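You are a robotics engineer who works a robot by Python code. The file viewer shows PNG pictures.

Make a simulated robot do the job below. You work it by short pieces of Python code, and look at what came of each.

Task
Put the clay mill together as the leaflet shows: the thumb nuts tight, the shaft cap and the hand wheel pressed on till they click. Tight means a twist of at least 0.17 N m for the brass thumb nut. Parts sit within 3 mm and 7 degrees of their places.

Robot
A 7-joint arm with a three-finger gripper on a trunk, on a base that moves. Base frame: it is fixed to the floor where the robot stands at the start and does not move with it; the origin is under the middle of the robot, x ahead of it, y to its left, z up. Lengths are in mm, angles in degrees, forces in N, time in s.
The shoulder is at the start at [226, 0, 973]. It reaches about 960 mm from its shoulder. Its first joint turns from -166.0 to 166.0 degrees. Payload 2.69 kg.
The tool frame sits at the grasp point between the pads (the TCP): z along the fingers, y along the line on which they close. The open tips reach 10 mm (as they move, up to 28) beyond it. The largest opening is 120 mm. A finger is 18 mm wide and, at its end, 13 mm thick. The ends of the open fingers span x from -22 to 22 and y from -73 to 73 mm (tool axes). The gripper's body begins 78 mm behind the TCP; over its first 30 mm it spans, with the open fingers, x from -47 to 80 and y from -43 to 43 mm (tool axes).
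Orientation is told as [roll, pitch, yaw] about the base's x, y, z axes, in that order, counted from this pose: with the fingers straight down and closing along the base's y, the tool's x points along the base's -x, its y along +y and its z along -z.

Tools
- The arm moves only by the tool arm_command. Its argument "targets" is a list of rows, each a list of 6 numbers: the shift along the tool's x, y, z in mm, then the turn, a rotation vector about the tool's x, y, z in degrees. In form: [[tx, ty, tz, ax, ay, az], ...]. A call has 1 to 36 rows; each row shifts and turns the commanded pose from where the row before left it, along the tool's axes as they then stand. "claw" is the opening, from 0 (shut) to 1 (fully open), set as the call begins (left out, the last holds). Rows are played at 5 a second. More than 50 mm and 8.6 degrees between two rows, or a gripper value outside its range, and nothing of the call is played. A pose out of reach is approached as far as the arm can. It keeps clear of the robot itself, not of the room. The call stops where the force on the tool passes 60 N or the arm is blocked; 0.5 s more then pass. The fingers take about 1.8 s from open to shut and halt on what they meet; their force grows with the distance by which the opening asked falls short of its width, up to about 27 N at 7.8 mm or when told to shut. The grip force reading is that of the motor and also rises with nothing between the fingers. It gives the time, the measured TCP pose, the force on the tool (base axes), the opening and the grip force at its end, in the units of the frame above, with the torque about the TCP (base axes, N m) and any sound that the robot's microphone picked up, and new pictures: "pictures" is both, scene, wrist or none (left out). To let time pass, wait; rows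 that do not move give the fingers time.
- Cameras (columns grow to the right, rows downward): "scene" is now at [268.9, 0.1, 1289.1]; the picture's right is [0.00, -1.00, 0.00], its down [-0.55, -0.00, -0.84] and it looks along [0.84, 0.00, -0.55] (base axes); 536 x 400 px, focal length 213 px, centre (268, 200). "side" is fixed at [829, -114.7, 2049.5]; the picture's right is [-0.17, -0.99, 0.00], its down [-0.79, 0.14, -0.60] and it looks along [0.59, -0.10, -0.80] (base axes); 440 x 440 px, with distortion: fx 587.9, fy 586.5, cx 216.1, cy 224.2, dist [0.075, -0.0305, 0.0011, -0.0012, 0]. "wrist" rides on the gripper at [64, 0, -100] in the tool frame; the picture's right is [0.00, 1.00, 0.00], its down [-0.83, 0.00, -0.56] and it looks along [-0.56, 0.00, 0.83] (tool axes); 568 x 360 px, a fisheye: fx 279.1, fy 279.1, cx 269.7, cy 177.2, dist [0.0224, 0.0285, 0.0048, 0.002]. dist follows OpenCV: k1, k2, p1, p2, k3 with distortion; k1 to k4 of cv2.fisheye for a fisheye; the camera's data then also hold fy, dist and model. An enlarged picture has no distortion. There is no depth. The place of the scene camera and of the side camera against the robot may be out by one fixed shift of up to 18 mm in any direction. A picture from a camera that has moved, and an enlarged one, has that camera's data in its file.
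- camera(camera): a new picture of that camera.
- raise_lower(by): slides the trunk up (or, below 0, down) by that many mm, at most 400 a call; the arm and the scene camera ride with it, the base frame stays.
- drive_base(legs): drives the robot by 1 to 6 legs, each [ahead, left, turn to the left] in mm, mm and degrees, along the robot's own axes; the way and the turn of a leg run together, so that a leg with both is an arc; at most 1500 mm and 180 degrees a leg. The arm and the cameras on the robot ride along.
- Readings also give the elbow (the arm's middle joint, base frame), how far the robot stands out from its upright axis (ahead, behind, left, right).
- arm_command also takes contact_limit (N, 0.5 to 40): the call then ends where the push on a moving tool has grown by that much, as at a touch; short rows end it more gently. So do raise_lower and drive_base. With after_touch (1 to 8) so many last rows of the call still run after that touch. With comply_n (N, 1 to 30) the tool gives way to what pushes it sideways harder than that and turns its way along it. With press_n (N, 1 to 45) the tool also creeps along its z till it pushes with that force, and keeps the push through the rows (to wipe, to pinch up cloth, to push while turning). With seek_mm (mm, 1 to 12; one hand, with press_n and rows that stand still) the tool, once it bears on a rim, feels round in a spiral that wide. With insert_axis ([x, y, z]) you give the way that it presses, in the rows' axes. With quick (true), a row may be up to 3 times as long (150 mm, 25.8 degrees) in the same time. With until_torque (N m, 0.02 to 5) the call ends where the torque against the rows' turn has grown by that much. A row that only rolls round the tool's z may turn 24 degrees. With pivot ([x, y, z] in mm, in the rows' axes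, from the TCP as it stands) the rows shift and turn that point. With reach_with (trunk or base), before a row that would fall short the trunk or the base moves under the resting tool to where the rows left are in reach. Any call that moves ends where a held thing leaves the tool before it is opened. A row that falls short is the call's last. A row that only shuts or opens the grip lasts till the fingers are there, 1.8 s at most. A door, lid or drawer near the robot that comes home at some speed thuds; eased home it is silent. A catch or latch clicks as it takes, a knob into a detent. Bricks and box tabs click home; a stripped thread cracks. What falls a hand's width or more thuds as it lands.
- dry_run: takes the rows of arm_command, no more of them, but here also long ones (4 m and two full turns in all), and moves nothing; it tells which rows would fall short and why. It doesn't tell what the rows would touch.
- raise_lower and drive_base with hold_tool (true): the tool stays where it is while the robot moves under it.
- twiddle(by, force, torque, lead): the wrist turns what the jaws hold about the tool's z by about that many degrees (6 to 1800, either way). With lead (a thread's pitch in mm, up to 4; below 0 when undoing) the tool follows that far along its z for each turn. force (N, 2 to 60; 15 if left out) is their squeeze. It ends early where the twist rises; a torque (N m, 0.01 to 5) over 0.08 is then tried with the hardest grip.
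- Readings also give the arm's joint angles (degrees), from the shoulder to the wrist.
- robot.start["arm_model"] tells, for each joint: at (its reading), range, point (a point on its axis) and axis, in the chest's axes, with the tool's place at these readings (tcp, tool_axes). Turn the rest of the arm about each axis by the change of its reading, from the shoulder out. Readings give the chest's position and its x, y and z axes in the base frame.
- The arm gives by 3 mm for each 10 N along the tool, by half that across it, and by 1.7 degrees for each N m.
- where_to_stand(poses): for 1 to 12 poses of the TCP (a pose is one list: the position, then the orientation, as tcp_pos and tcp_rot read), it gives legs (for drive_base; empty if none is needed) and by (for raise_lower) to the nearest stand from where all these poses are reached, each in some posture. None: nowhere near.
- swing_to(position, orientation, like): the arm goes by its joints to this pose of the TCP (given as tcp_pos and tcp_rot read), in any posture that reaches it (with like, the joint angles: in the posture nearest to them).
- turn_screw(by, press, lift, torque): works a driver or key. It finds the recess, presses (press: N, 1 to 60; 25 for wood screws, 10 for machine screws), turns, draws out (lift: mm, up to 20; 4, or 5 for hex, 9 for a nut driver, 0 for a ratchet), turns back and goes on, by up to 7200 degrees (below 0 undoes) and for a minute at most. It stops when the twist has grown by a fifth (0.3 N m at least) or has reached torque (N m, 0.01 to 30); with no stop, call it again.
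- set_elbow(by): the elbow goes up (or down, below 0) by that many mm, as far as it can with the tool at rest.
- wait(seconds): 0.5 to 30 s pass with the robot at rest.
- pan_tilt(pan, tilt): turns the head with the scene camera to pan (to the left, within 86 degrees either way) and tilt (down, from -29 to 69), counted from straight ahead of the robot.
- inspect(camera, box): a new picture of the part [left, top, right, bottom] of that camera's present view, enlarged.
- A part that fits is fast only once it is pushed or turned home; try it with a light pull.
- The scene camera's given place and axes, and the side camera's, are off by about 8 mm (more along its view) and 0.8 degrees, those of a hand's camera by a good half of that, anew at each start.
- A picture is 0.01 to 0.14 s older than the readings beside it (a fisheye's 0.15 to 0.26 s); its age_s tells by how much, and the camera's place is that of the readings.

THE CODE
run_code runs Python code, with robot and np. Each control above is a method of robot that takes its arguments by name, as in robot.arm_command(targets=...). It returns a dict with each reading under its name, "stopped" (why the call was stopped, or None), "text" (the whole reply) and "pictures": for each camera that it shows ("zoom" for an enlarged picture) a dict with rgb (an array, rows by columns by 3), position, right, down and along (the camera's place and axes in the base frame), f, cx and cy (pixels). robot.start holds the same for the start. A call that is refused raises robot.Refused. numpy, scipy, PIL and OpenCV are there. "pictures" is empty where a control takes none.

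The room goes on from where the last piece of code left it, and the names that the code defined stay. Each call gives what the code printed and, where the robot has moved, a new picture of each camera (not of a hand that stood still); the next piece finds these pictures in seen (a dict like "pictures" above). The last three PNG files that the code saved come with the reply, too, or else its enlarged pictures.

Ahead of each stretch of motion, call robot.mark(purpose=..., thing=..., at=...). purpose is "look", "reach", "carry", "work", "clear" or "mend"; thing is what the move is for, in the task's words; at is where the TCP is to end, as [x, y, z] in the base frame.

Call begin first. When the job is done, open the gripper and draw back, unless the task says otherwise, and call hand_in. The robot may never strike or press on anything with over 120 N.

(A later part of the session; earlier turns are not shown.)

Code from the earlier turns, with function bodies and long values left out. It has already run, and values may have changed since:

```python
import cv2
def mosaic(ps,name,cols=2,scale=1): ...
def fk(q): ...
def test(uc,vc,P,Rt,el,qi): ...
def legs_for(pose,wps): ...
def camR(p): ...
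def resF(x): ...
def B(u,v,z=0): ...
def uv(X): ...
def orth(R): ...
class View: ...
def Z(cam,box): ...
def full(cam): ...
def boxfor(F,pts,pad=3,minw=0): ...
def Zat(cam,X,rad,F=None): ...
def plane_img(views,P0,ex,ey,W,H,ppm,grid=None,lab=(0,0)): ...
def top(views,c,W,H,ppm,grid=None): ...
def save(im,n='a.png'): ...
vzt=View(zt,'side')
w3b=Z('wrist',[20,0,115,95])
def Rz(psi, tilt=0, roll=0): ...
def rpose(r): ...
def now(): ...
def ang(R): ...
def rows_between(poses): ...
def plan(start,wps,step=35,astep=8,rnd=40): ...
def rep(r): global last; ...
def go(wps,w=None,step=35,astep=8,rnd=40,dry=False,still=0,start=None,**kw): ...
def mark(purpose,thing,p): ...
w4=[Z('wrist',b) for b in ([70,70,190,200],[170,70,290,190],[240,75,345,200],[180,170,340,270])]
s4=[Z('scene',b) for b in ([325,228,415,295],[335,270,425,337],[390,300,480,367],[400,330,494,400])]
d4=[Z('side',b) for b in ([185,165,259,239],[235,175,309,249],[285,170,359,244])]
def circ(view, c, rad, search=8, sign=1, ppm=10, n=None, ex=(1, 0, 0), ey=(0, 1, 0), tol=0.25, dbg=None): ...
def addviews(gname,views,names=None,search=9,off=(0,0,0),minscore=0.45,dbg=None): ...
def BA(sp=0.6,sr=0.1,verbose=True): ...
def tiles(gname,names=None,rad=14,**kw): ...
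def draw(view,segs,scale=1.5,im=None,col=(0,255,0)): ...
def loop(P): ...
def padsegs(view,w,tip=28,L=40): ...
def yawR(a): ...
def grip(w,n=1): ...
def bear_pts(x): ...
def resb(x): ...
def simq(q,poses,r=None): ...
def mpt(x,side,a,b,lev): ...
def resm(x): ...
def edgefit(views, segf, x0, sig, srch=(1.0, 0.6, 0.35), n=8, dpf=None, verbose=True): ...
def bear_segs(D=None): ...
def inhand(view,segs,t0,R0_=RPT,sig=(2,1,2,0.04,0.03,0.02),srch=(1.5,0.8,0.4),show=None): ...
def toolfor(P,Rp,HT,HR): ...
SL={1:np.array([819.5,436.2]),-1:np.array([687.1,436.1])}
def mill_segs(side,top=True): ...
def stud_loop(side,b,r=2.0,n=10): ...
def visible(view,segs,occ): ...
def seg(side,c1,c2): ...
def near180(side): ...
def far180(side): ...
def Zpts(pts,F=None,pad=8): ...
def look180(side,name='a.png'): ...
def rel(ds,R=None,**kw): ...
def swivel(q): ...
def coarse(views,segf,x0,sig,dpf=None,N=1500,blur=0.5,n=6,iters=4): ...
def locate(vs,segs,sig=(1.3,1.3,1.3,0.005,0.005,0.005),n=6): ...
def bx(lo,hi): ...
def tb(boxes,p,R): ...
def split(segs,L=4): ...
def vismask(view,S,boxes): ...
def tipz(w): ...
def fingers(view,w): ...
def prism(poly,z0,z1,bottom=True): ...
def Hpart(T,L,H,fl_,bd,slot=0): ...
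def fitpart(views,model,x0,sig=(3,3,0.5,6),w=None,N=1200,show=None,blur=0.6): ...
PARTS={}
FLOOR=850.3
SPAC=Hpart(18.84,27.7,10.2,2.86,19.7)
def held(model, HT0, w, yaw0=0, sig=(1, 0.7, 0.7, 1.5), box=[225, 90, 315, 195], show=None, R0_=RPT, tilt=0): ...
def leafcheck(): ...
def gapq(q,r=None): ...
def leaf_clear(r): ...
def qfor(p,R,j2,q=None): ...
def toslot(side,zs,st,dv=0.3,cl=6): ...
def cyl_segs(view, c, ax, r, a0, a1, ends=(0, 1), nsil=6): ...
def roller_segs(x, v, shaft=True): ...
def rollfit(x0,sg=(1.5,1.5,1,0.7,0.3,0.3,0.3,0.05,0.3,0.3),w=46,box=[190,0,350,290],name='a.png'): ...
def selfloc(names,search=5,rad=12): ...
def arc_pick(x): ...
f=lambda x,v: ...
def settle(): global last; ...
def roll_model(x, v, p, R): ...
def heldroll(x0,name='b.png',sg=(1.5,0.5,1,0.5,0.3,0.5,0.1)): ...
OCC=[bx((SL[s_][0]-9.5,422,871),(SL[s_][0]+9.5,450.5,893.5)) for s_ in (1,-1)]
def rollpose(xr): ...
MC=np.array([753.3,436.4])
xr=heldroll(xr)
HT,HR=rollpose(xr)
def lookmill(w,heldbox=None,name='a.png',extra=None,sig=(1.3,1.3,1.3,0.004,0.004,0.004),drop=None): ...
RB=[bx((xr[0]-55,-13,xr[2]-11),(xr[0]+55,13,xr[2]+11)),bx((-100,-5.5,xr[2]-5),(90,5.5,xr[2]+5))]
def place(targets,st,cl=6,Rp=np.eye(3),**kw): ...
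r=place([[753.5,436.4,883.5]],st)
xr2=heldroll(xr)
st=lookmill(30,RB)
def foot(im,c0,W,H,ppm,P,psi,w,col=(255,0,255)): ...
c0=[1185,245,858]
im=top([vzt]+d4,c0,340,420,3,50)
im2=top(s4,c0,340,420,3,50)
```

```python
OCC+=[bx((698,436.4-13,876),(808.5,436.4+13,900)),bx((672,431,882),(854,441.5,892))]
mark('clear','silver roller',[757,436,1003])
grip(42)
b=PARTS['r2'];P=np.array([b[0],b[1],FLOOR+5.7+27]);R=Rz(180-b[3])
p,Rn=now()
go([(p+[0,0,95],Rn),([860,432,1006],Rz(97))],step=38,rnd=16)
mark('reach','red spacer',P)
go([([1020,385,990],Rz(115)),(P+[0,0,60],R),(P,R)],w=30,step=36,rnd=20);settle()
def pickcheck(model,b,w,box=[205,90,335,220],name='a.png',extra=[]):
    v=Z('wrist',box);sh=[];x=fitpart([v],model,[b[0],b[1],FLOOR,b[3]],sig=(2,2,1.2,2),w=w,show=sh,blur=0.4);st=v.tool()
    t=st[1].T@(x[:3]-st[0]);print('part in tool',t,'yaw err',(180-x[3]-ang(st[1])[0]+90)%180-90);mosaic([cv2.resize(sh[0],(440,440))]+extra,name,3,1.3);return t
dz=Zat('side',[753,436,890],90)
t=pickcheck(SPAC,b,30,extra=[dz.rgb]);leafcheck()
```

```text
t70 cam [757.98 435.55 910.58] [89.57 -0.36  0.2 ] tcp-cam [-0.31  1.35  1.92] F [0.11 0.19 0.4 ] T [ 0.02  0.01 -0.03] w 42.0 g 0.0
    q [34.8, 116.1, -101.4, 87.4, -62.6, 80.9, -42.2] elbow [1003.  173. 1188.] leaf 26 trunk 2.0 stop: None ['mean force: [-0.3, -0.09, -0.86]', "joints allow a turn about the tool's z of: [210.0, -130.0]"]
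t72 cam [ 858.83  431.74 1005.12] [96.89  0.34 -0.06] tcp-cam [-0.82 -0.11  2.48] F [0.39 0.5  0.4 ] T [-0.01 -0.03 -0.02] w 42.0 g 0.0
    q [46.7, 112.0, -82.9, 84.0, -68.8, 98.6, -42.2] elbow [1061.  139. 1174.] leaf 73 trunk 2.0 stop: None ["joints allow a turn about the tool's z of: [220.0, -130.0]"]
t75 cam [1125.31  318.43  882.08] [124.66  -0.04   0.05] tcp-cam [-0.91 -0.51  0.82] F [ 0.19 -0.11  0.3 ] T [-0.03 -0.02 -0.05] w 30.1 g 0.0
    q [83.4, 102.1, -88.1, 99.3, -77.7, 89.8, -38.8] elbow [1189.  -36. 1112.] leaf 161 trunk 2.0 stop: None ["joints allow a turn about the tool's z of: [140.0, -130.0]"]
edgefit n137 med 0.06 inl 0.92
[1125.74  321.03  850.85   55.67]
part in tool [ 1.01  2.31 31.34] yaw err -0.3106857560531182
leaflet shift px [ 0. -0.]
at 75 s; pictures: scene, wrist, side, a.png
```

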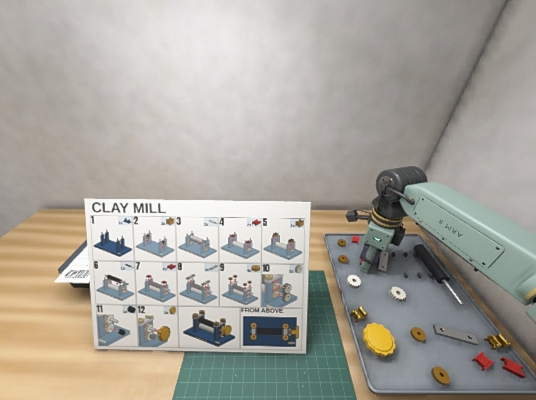

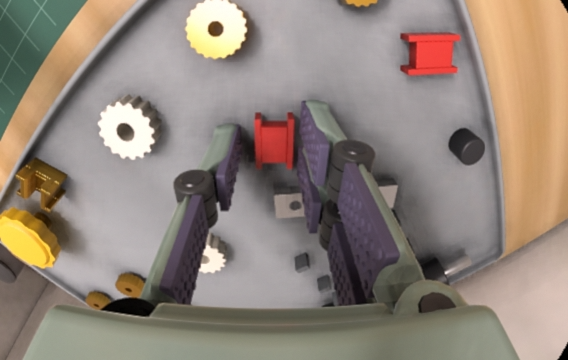

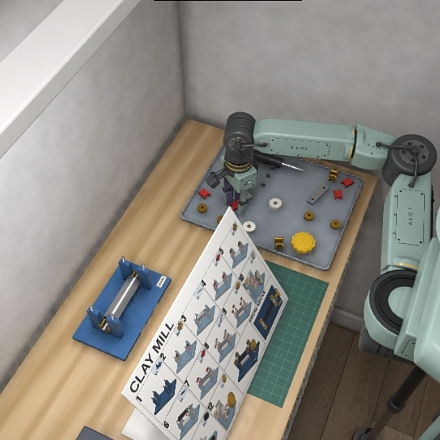

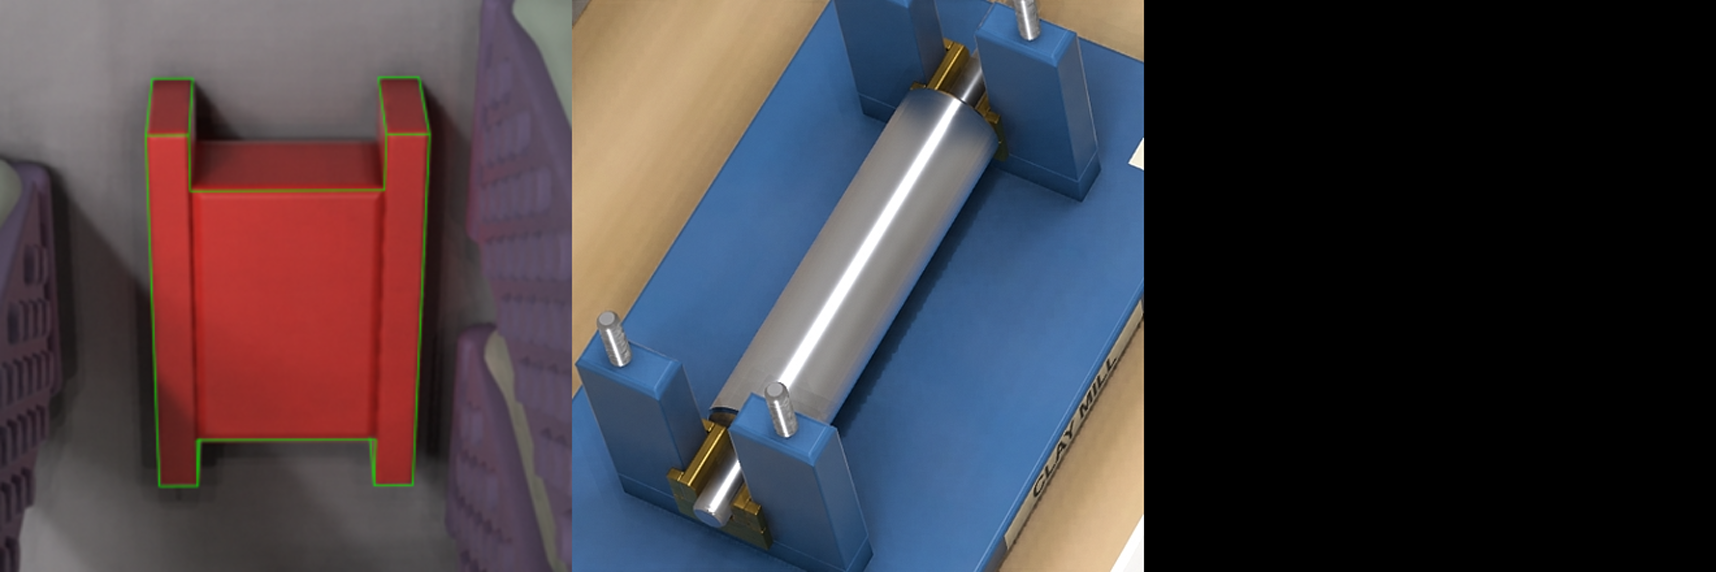

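```python
def nudge(t,zwant,xw=None):
    d=np.array([0 if xw is None else t[0]-xw,t[1]-0.3,t[2]-zwant])
    if np.abs(d).max()>1.2:
        r=robot.arm_command(targets=[[float(d[0]),float(d[1]),float(d[2]),0,0,0]]);return t-d
    return np.array([t[0],0.3,t[2]])
t=nudge(t,32.7);grip(13);settle();sh=[]
HT,HR=held(SPAC,t,19,show=sh)
def HB(HT,H): return [bx((HT[0]-14,-9.5,HT[2]-H),(HT[0]+14,9.5,HT[2]))]
p,Rn=now();pt,R=toolfor([*(SL[1]+[0,0.3]),943],np.eye(3),HT,HR)
mark('carry','red spacer',pt)
go([(p+[0,0,65],Rn),([960,425,1003],Rz(170)),(pt+[0,0,30],R),(pt,R)],step=38,rnd=16);settle()
HT,HR=held(SPAC,HT,19,show=sh);st=lookmill(19,HB(HT,10));print('spacer',st[0]+st[1]@HT,ang(st[1]))
mosaic(sh,'b.png')
```

```text
t77 cam [1125.63  318.94  883.96] [124.69   0.03  -0.09] tcp-cam [0.03 1.25 0.84] F [-0.17 -0.11 -0.1 ] T [-0.   -0.01 -0.02] w 19.4 g 16.3
    q [83.3, 102.2, -88.0, 98.9, -77.6, 89.9, -39.0] elbow [1194.  -39. 1113.] leaf 162 trunk 2.0 stop: None ['mean force: [0.18, 0.22, 0.02]', "joints allow a turn about the tool's z of: [140.0, -130.0]"]
edgefit n106 med 0.05 inl 0.90
held [ 1.28  0.27 33.61] [ 0.02 -0.    0.01]
t80 cam [818.81 436.43 980.49] [179.91  -0.26   0.02] tcp-cam [-0.48  0.86  0.51] F [0.11 0.19 0.5 ] T [-0.01 -0.03  0.02] w 19.4 g 15.8
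    q [42.2, 112.3, -87.1, 84.4, -67.9, 94.9, 44.1] elbow [1043.  159. 1174.] leaf 52 trunk 2.0 stop: None ["joints allow a turn about the tool's z of: [130.0, -220.0]"]
edgefit n105 med 0.06 inl 0.98
held [ 1.35  0.28 33.32] [-0.06 -0.01 -0.  ]
edgefit n370 med 0.07 inl 0.85
dp [ 0.81  0.71 -1.03] [ 0.11  0.04 -0.2 ]
spacer [819.42 438.36 946.2 ] [180.06  -0.14   0.07]
at 81 s; pictures: scene, wrist, side, a.png, b.png
```

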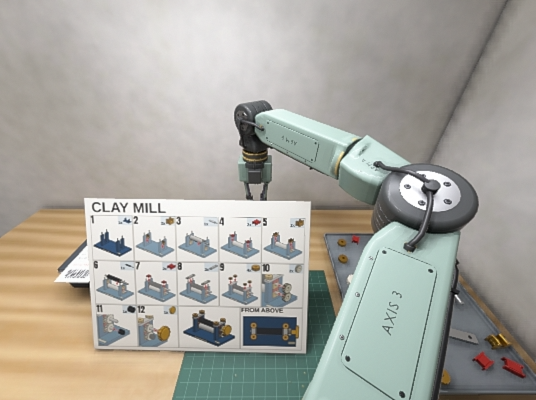

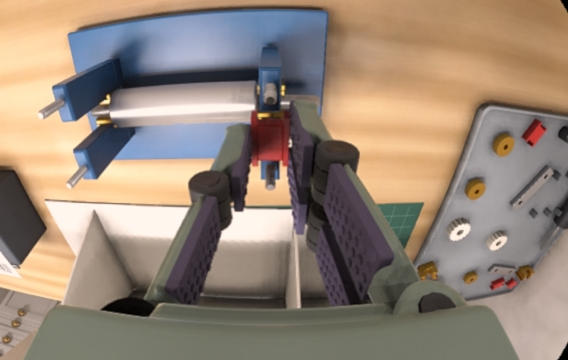

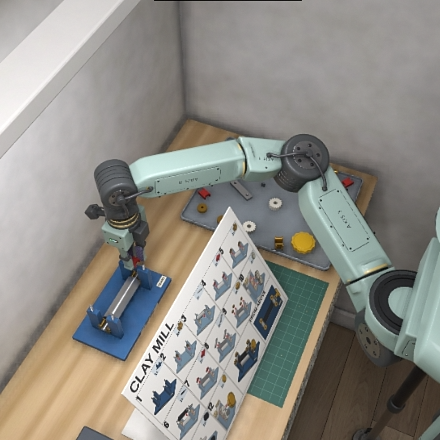

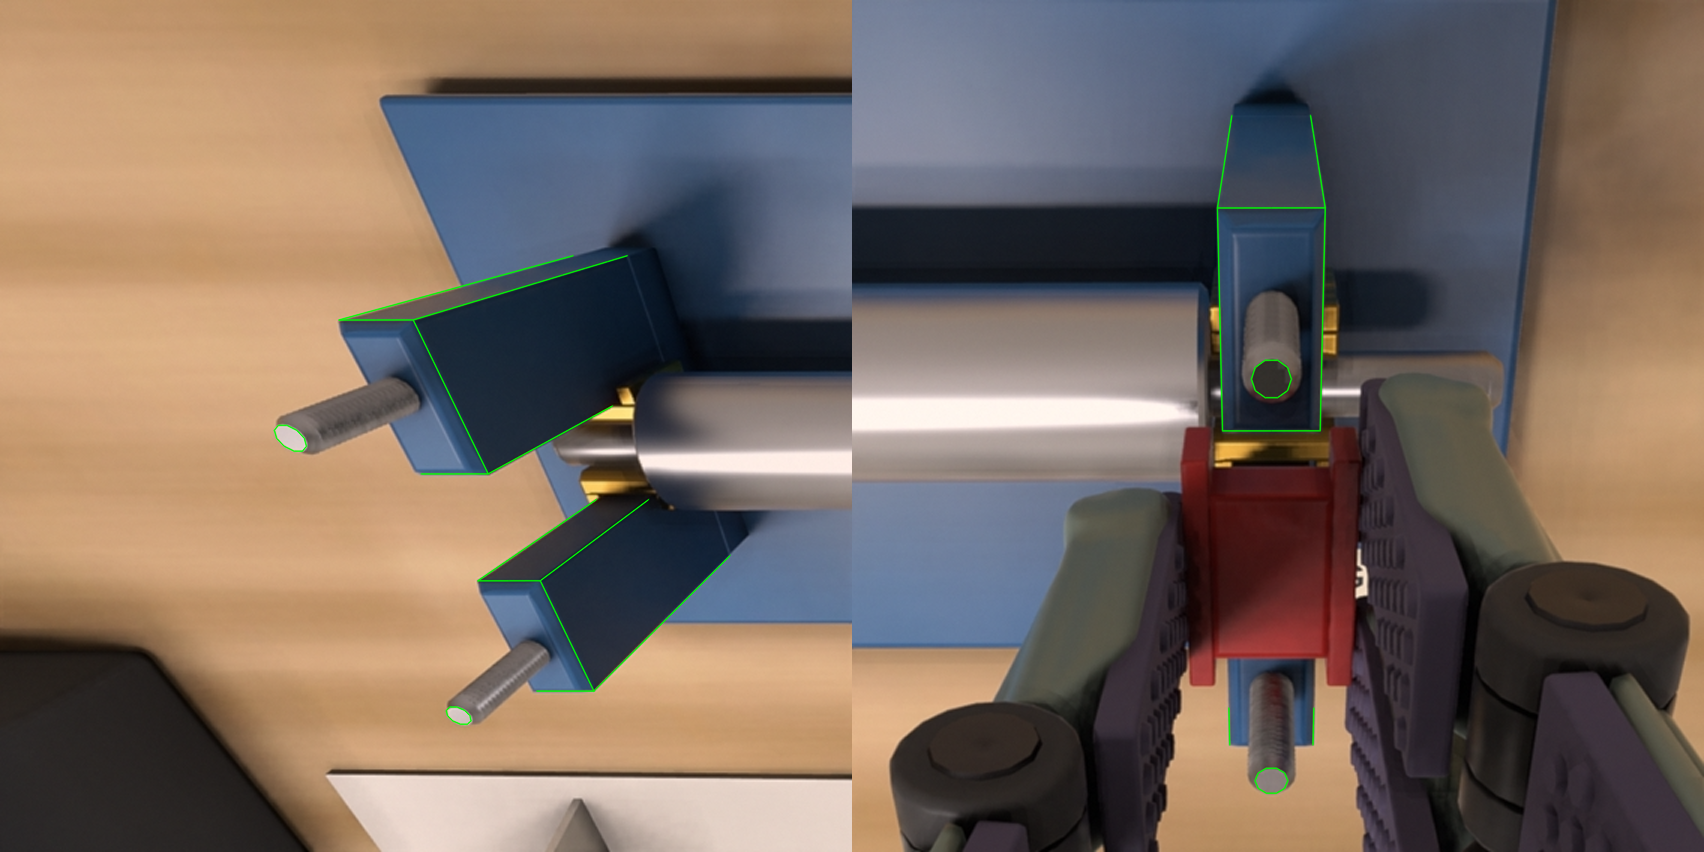

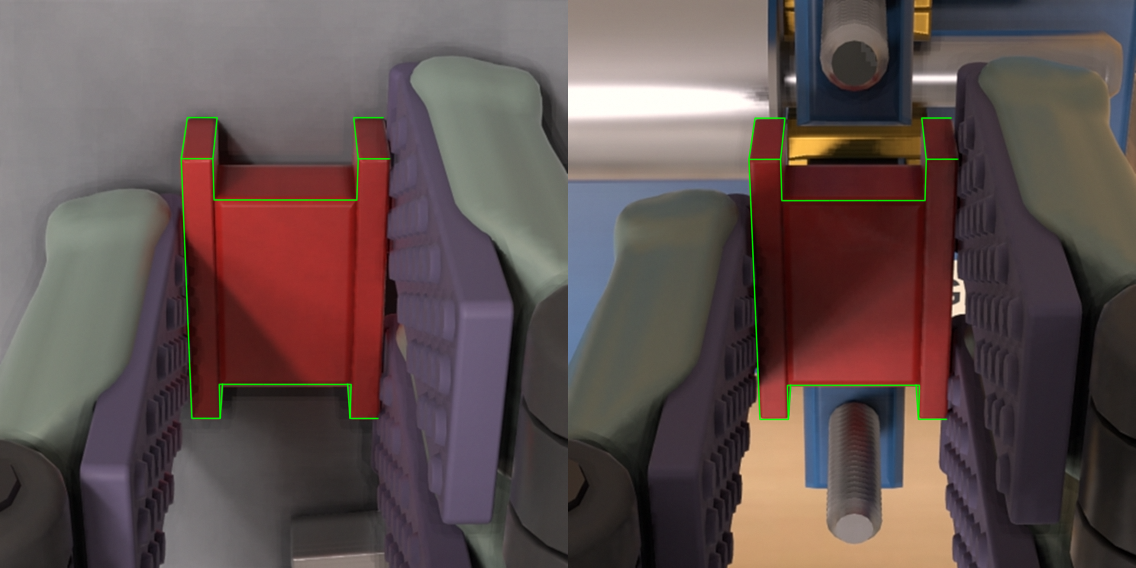

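```python
S_=SL[1]+[0,0.2]
r=place([[*S_,941],[*S_,897.5]],st);settle()
st=lookmill(19,HB(HT,10));print('spacer',st[0]+st[1]@HT,ang(st[1]))
```

```text
t83 cam [820.03 435.31 932.78] [179.95  -0.25   0.08] tcp-cam [-0.53  0.59  1.92] F [-0.56 -3.85  3.  ] T [-0.06  0.03 -0.03] w 19.4 g 15.9
    q [43.0, 109.2, -89.9, 87.9, -70.6, 90.9, 45.5] elbow [1052.  158. 1155.] leaf 30 trunk 1.0 stop: stopped in row 2: the force on the tool changed by as much as was asked; the commanded pose now lies on the row's line, as far along as the tool got ["joints allow a turn about the tool's z of: [130.0, -220.0]", "stopped in row 2: the force on the tool changed by as much as was asked; the commanded pose now lies on the row's line, as far along as the tool got"]
edgefit n350 med 0.07 inl 0.91
dp [-0.01  0.51 -0.27] [-0.14  0.05 -0.15]
spacer [819.97 436.68 899.34] [180.1   -0.39   0.13]
at 84 s; pictures: scene, wrist, side, a.png
```

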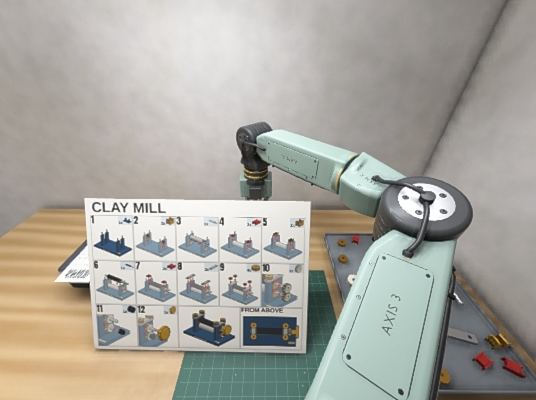

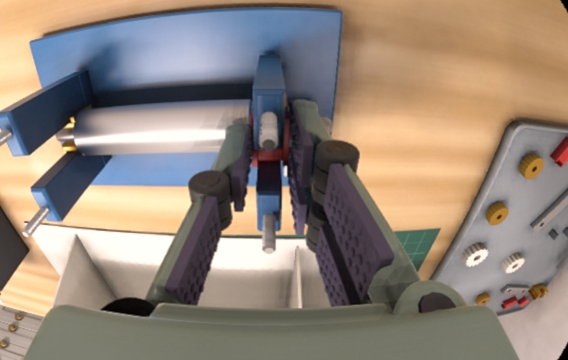

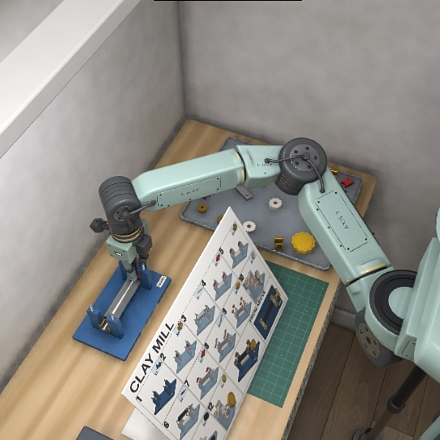

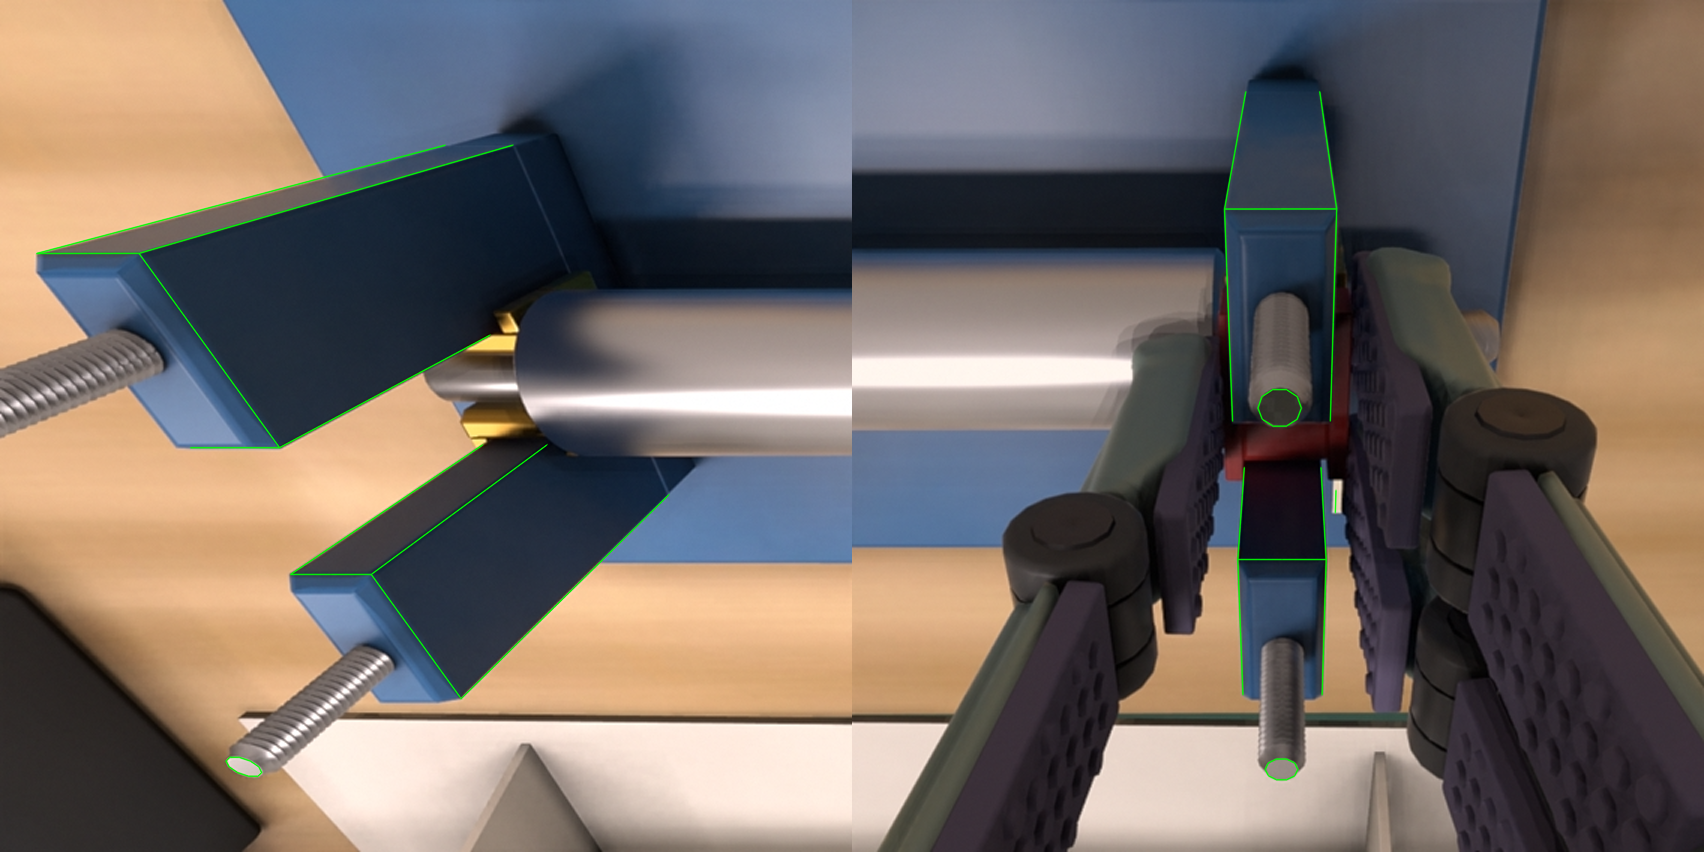

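```python
mark('clear','red spacer',[820,435,1003])
grip(28)
b=PARTS['r1'];R=Rz(180-b[3]);P=np.array([b[0],b[1],FLOOR+5.7+27])-2.5*R[:,0]
p,Rn=now()
mark('reach','red spacer',P)
go([(p+[0,0,75],Rn),([960,428,995],Rz(188)),(P+[0,0,50],R),(P+[0,0,14],R)],step=36,rnd=16);settle()
dz=Zat('side',[819,436,900],45)
t=pickcheck(SPAC,b,28,extra=[dz.rgb],box=[205,60,335,190])
```

```text
t85 cam [820.46 435.28 933.15] [179.97  -0.14   0.04] tcp-cam [-0.61  0.62  2.05] F [0.55 0.25 0.9 ] T [ 0.02 -0.02  0.01] w 27.2 g 0.3
    q [43.1, 109.3, -89.8, 88.1, -70.6, 90.9, 45.5] elbow [1052.  159. 1154.] leaf 31 trunk 1.0 stop: None ['mean force: [-0.38, 0.0, 0.92]', "joints allow a turn about the tool's z of: [130.0, -220.0]"]
t88 cam [1129.03  408.34  895.99] [205.91   0.18  -0.05] tcp-cam [-2.28 -0.67  1.11] F [ 0.03 -0.22 -0.7 ] T [-0.    0.02  0.01] w 27.7 g 0.1
    q [68.7, 104.8, -93.2, 79.3, -74.9, 89.5, 36.6] elbow [1158.   46. 1123.] leaf 178 trunk 1.0 stop: None ["joints allow a turn about the tool's z of: [140.0, -210.0]"]
edgefit n138 med 0.06 inl 0.88
[1128.07  411.59  851.85  -25.44]
part in tool [ 2.25 -2.03 44.29] yaw err -0.4318338456507149
at 88 s; pictures: scene, wrist, side, a.png
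```

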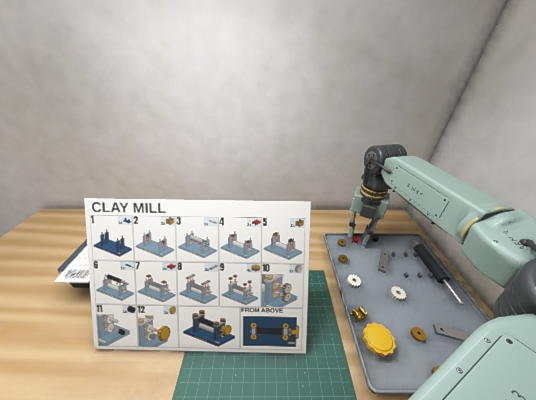

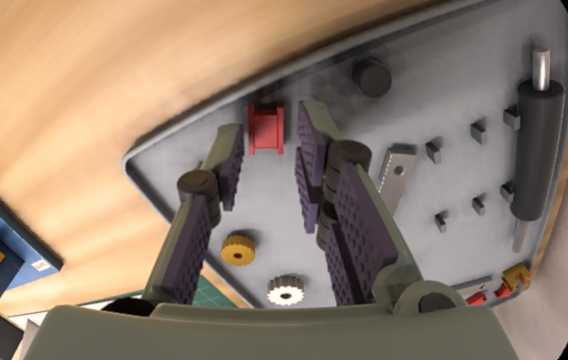

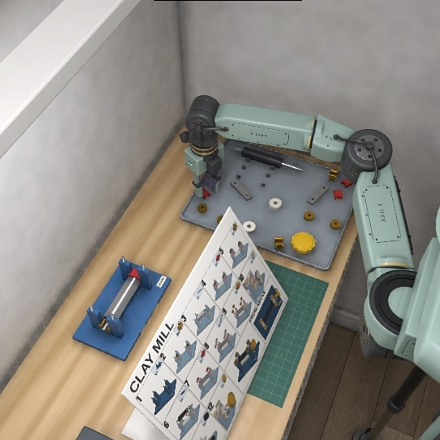

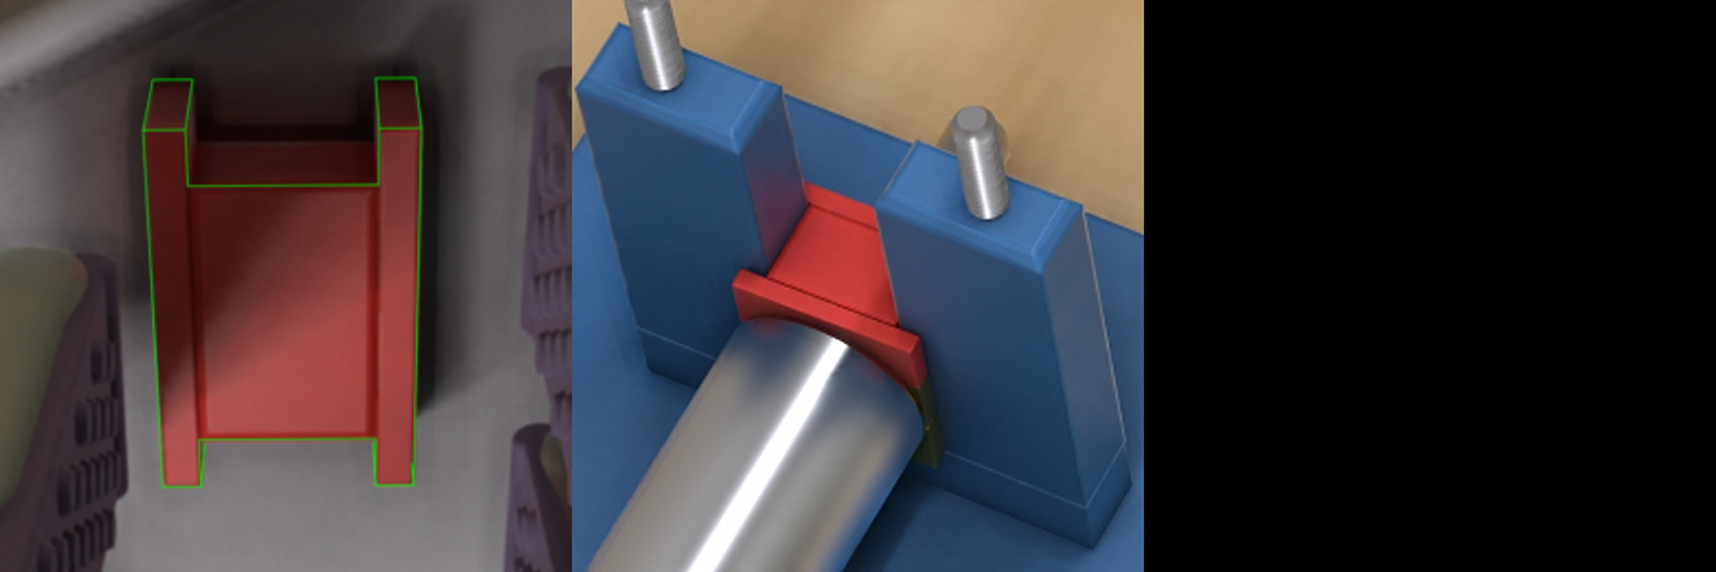

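```python
OCC+=[bx((SL[1][0]-9.5,422,893),(SL[1][0]+9.5,450.5,903.5))]
r=robot.arm_command(targets=[[0,-1.8,11.8,0,0,0]],contact_limit=4);rep(r)
if not r['stopped']:
    grip(13);settle();sh=[]
    HT,HR=held(SPAC,[2.2,0.3,32.6],19,show=sh)
    p,Rn=now();pt,R=toolfor([*(SL[-1]+[0,0.1]),968],np.eye(3),HT,HR)
    mark('carry','red spacer',pt)
    go([(p+[0,0,65],Rn),([960,430,1008],Rz(192)),([830,436,1010],R),(pt,R)],step=38,rnd=16)
    r=robot.set_elbow(by=55);rep(r);settle()
    HT,HR=held(SPAC,HT,19,show=sh);st=lookmill(19,HB(HT,10));print('spacer',st[0]+st[1]@HT,ang(st[1]))
    mosaic(sh,'b.png');leafcheck()
```

```text
t89 cam [1126.38  408.42  883.38] [205.84   0.1   -0.03] tcp-cam [-2.07  0.03  1.82] F [-0.17  0.61  0.3 ] T [ 0.03  0.01 -0.01] w 27.7 g 0.0
    q [68.7, 104.0, -93.9, 80.2, -75.7, 88.5, 37.2] elbow [1162.   47. 1120.] leaf 176 trunk 1.0 stop: None ["joints allow a turn about the tool's z of: [140.0, -210.0]"]
t90 cam [1126.38  408.42  883.38] [205.84   0.1   -0.04] tcp-cam [-2.07  0.03  1.72] F [-0.06  0.08  0.5 ] T [-0.02  0.01 -0.01] w 19.1 g 16.3
    q [68.7, 104.0, -93.9, 80.2, -75.7, 88.5, 37.2] elbow [1162.   47. 1120.] leaf 176 trunk 1.0 stop: None ['mean force: [0.01, 0.25, 0.14]', "joints allow a turn about the tool's z of: [140.0, -210.0]"]
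edgefit n108 med 0.09 inl 0.92
held [ 2.63  0.3  32.74] [ 0.08 -0.   -0.  ]
t94 cam [ 684.2   436.53 1001.08] [180.06  -0.16  -0.22] tcp-cam [-0.36  0.1   1.02] F [-0.17 -0.47  0.8 ] T [-0.01  0.01  0.02] w 19.1 g 16.1
    q [24.7, 114.9, -89.8, 76.6, -65.8, 96.0, 53.7] elbow [ 948.  201. 1189.] leaf 26 trunk 1.0 stop: None ["joints allow a turn about the tool's z of: [120.0, -230.0]"]
t95 cam [ 683.85  436.23 1000.46] [180.08  -0.14  -0.12] tcp-cam [0.49 0.01 0.04] F [-0.53 -0.83  0.2 ] T [-0.01  0.    0.01] w 19.1 g 15.7
    q [24.0, 123.1, -100.8, 76.7, -55.4, 88.6, 49.6] elbow [ 935.  181. 1224.] leaf 64 trunk 1.0 stop: None []
edgefit n109 med 0.09 inl 0.94
held [ 3.    0.33 32.28] [ 0.27  0.01 -0.01]
edgefit n346 med 0.07 inl 0.84
dp [ 0.61  1.27 -0.56] [ 0.04 -0.03 -0.16]
spacer [684.7  440.46 967.65] [180.21  -0.09  -0.08]
leaflet shift px [0.   0.01]
at 95 s; pictures: scene, wrist, side, a.png, b.png
```

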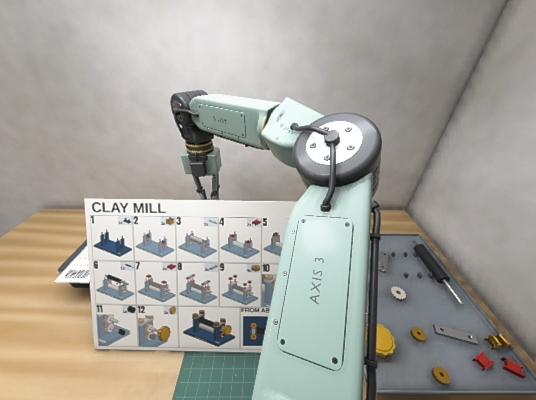

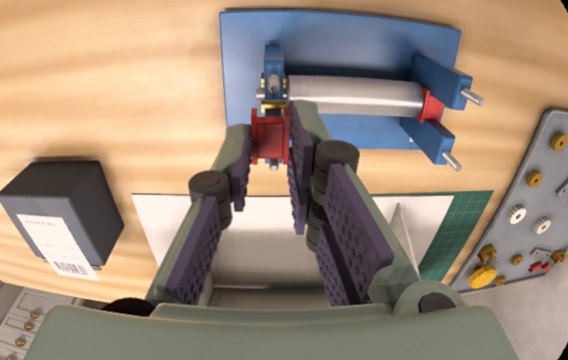

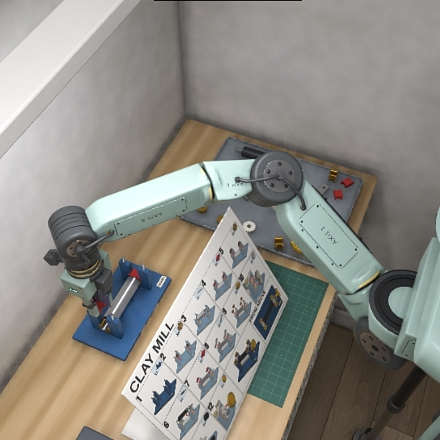

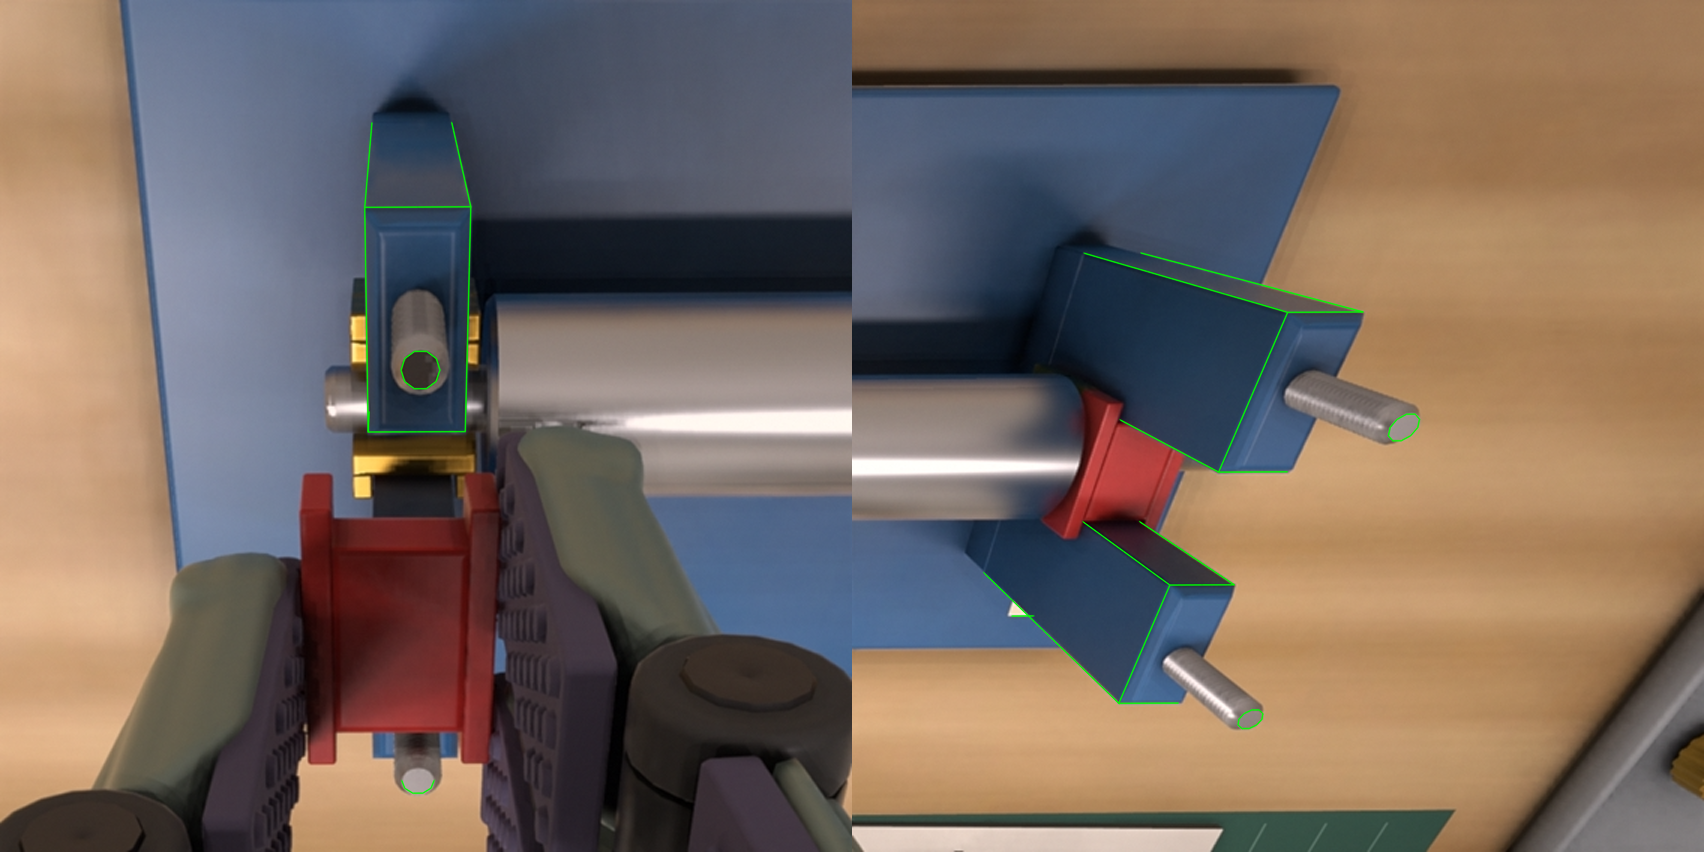

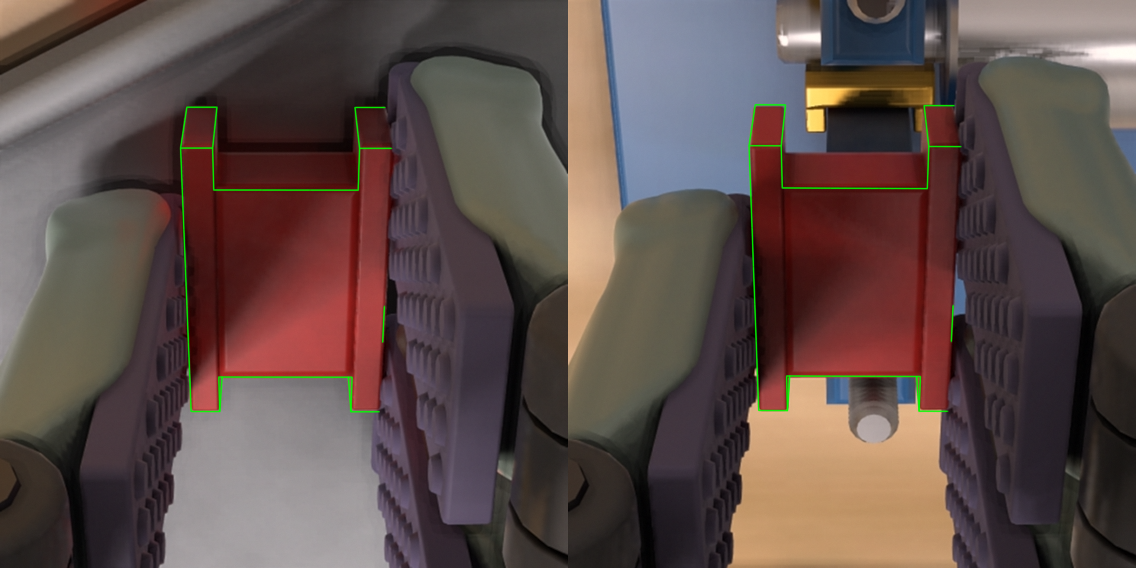

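```python
HT=np.array([2.8,0.3,32.5]);S_=SL[-1]+[0,0.1]
mark('carry','red spacer',[687,433.4,931])
r=place([[*S_,952],[*S_,926]],st)
if not r['stopped']:
    r=robot.set_elbow(by=35);rep(r)
settle();st=lookmill(19,HB(HT,10));print('spacer',st[0]+st[1]@HT,ang(st[1]))
```

```text
t98 cam [687.61 433.11 959.91] [179.54  -0.1   -0.02] tcp-cam [-1.5   0.11 -0.51] F [-0.94  0.33 -0.5 ] T [-0.   -0.01  0.  ] w 19.1 g 16.2
    q [26.4, 114.6, -94.4, 81.5, -65.1, 89.5, 54.2] elbow [ 961.  198. 1181.] leaf 22 trunk 1.0 stop: None ["joints allow a turn about the tool's z of: [120.0, -230.0]"]
t98 cam [687.63 432.94 960.24] [179.54  -0.12  -0.05] tcp-cam [-1.49  0.06 -0.54] F [-0.72  0.36 -0.7 ] T [ 0.01  0.01 -0.01] w 19.1 g 16.2
    q [25.1, 121.6, -103.0, 81.4, -56.7, 83.7, 50.7] elbow [ 945.  185. 1217.] leaf 53 trunk 1.0 stop: None []
edgefit n355 med 0.07 inl 0.84
dp [-1.19  0.44 -1.72] [ 0.05 -0.07 -0.18]
spacer [686.7  436.38 925.75] [179.71  -0.06  -0.09]
at 99 s; pictures: scene, wrist, side, a.png
```

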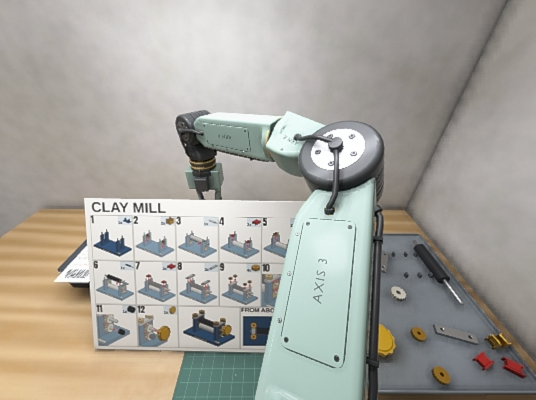

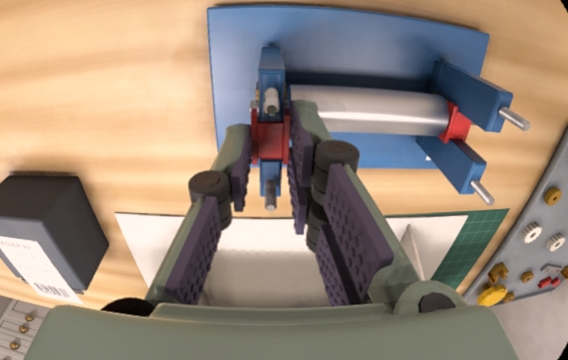

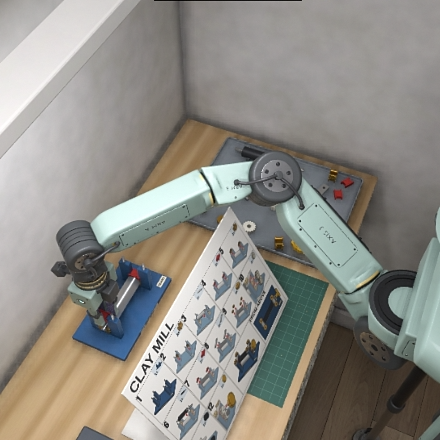

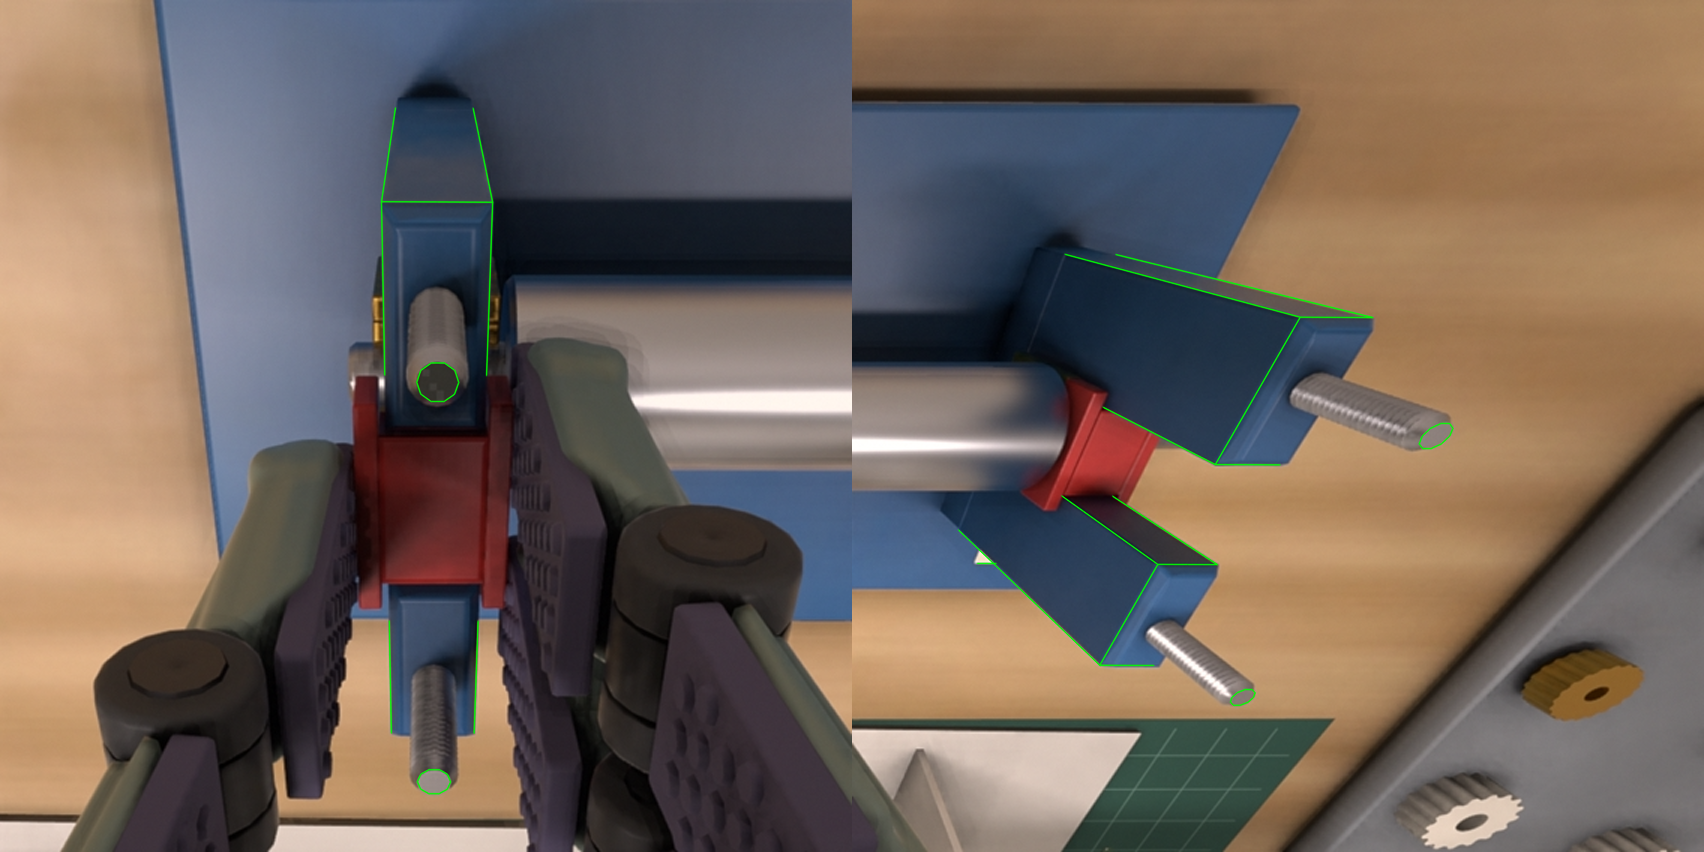

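```python
r=place([[*S_,898.3]],st);settle()
st=lookmill(19,HB(HT,10));print('spacer',st[0]+st[1]@HT,ang(st[1]))
def ring(c,r,n=24,ex=(1,0,0),ey=(0,1,0)): return loop([np.array(c)+r*(np.cos(a)*np.array(ex)+np.sin(a)*np.array(ey)) for a in np.linspace(0,2*np.pi,n,endpoint=False)])
dW=Zat('side',[1077,120,870],45);sW=s4[1];wW=w4[0]
mosaic([top(v_,[1075,128,z],100,100,4.5,10) for z in (878,884) for v_ in (dW,sW,wW,w3b)],'b.png',4)
```

```text
t100 cam [687.56 433.17 933.66] [179.61   0.12  -0.12] tcp-cam [-1.94  0.08  1.84] F [-0.06  0.44  3.7 ] T [ 0.02 -0.06  0.  ] w 19.1 g 15.6
    q [26.0, 116.1, -99.6, 83.2, -62.9, 84.5, 53.6] elbow [ 956.  196. 1189.] leaf 26 trunk 1.0 stop: None ["joints allow a turn about the tool's z of: [120.0, -230.0]"]
edgefit n387 med 0.06 inl 0.83
dp [-1.34  0.76 -1.13] [-0.13 -0.1  -0.05]
spacer [686.71 436.49 900.16] [179.67   0.01  -0.24]
at 101 s; pictures: scene, wrist, side, a.png, b.png
```

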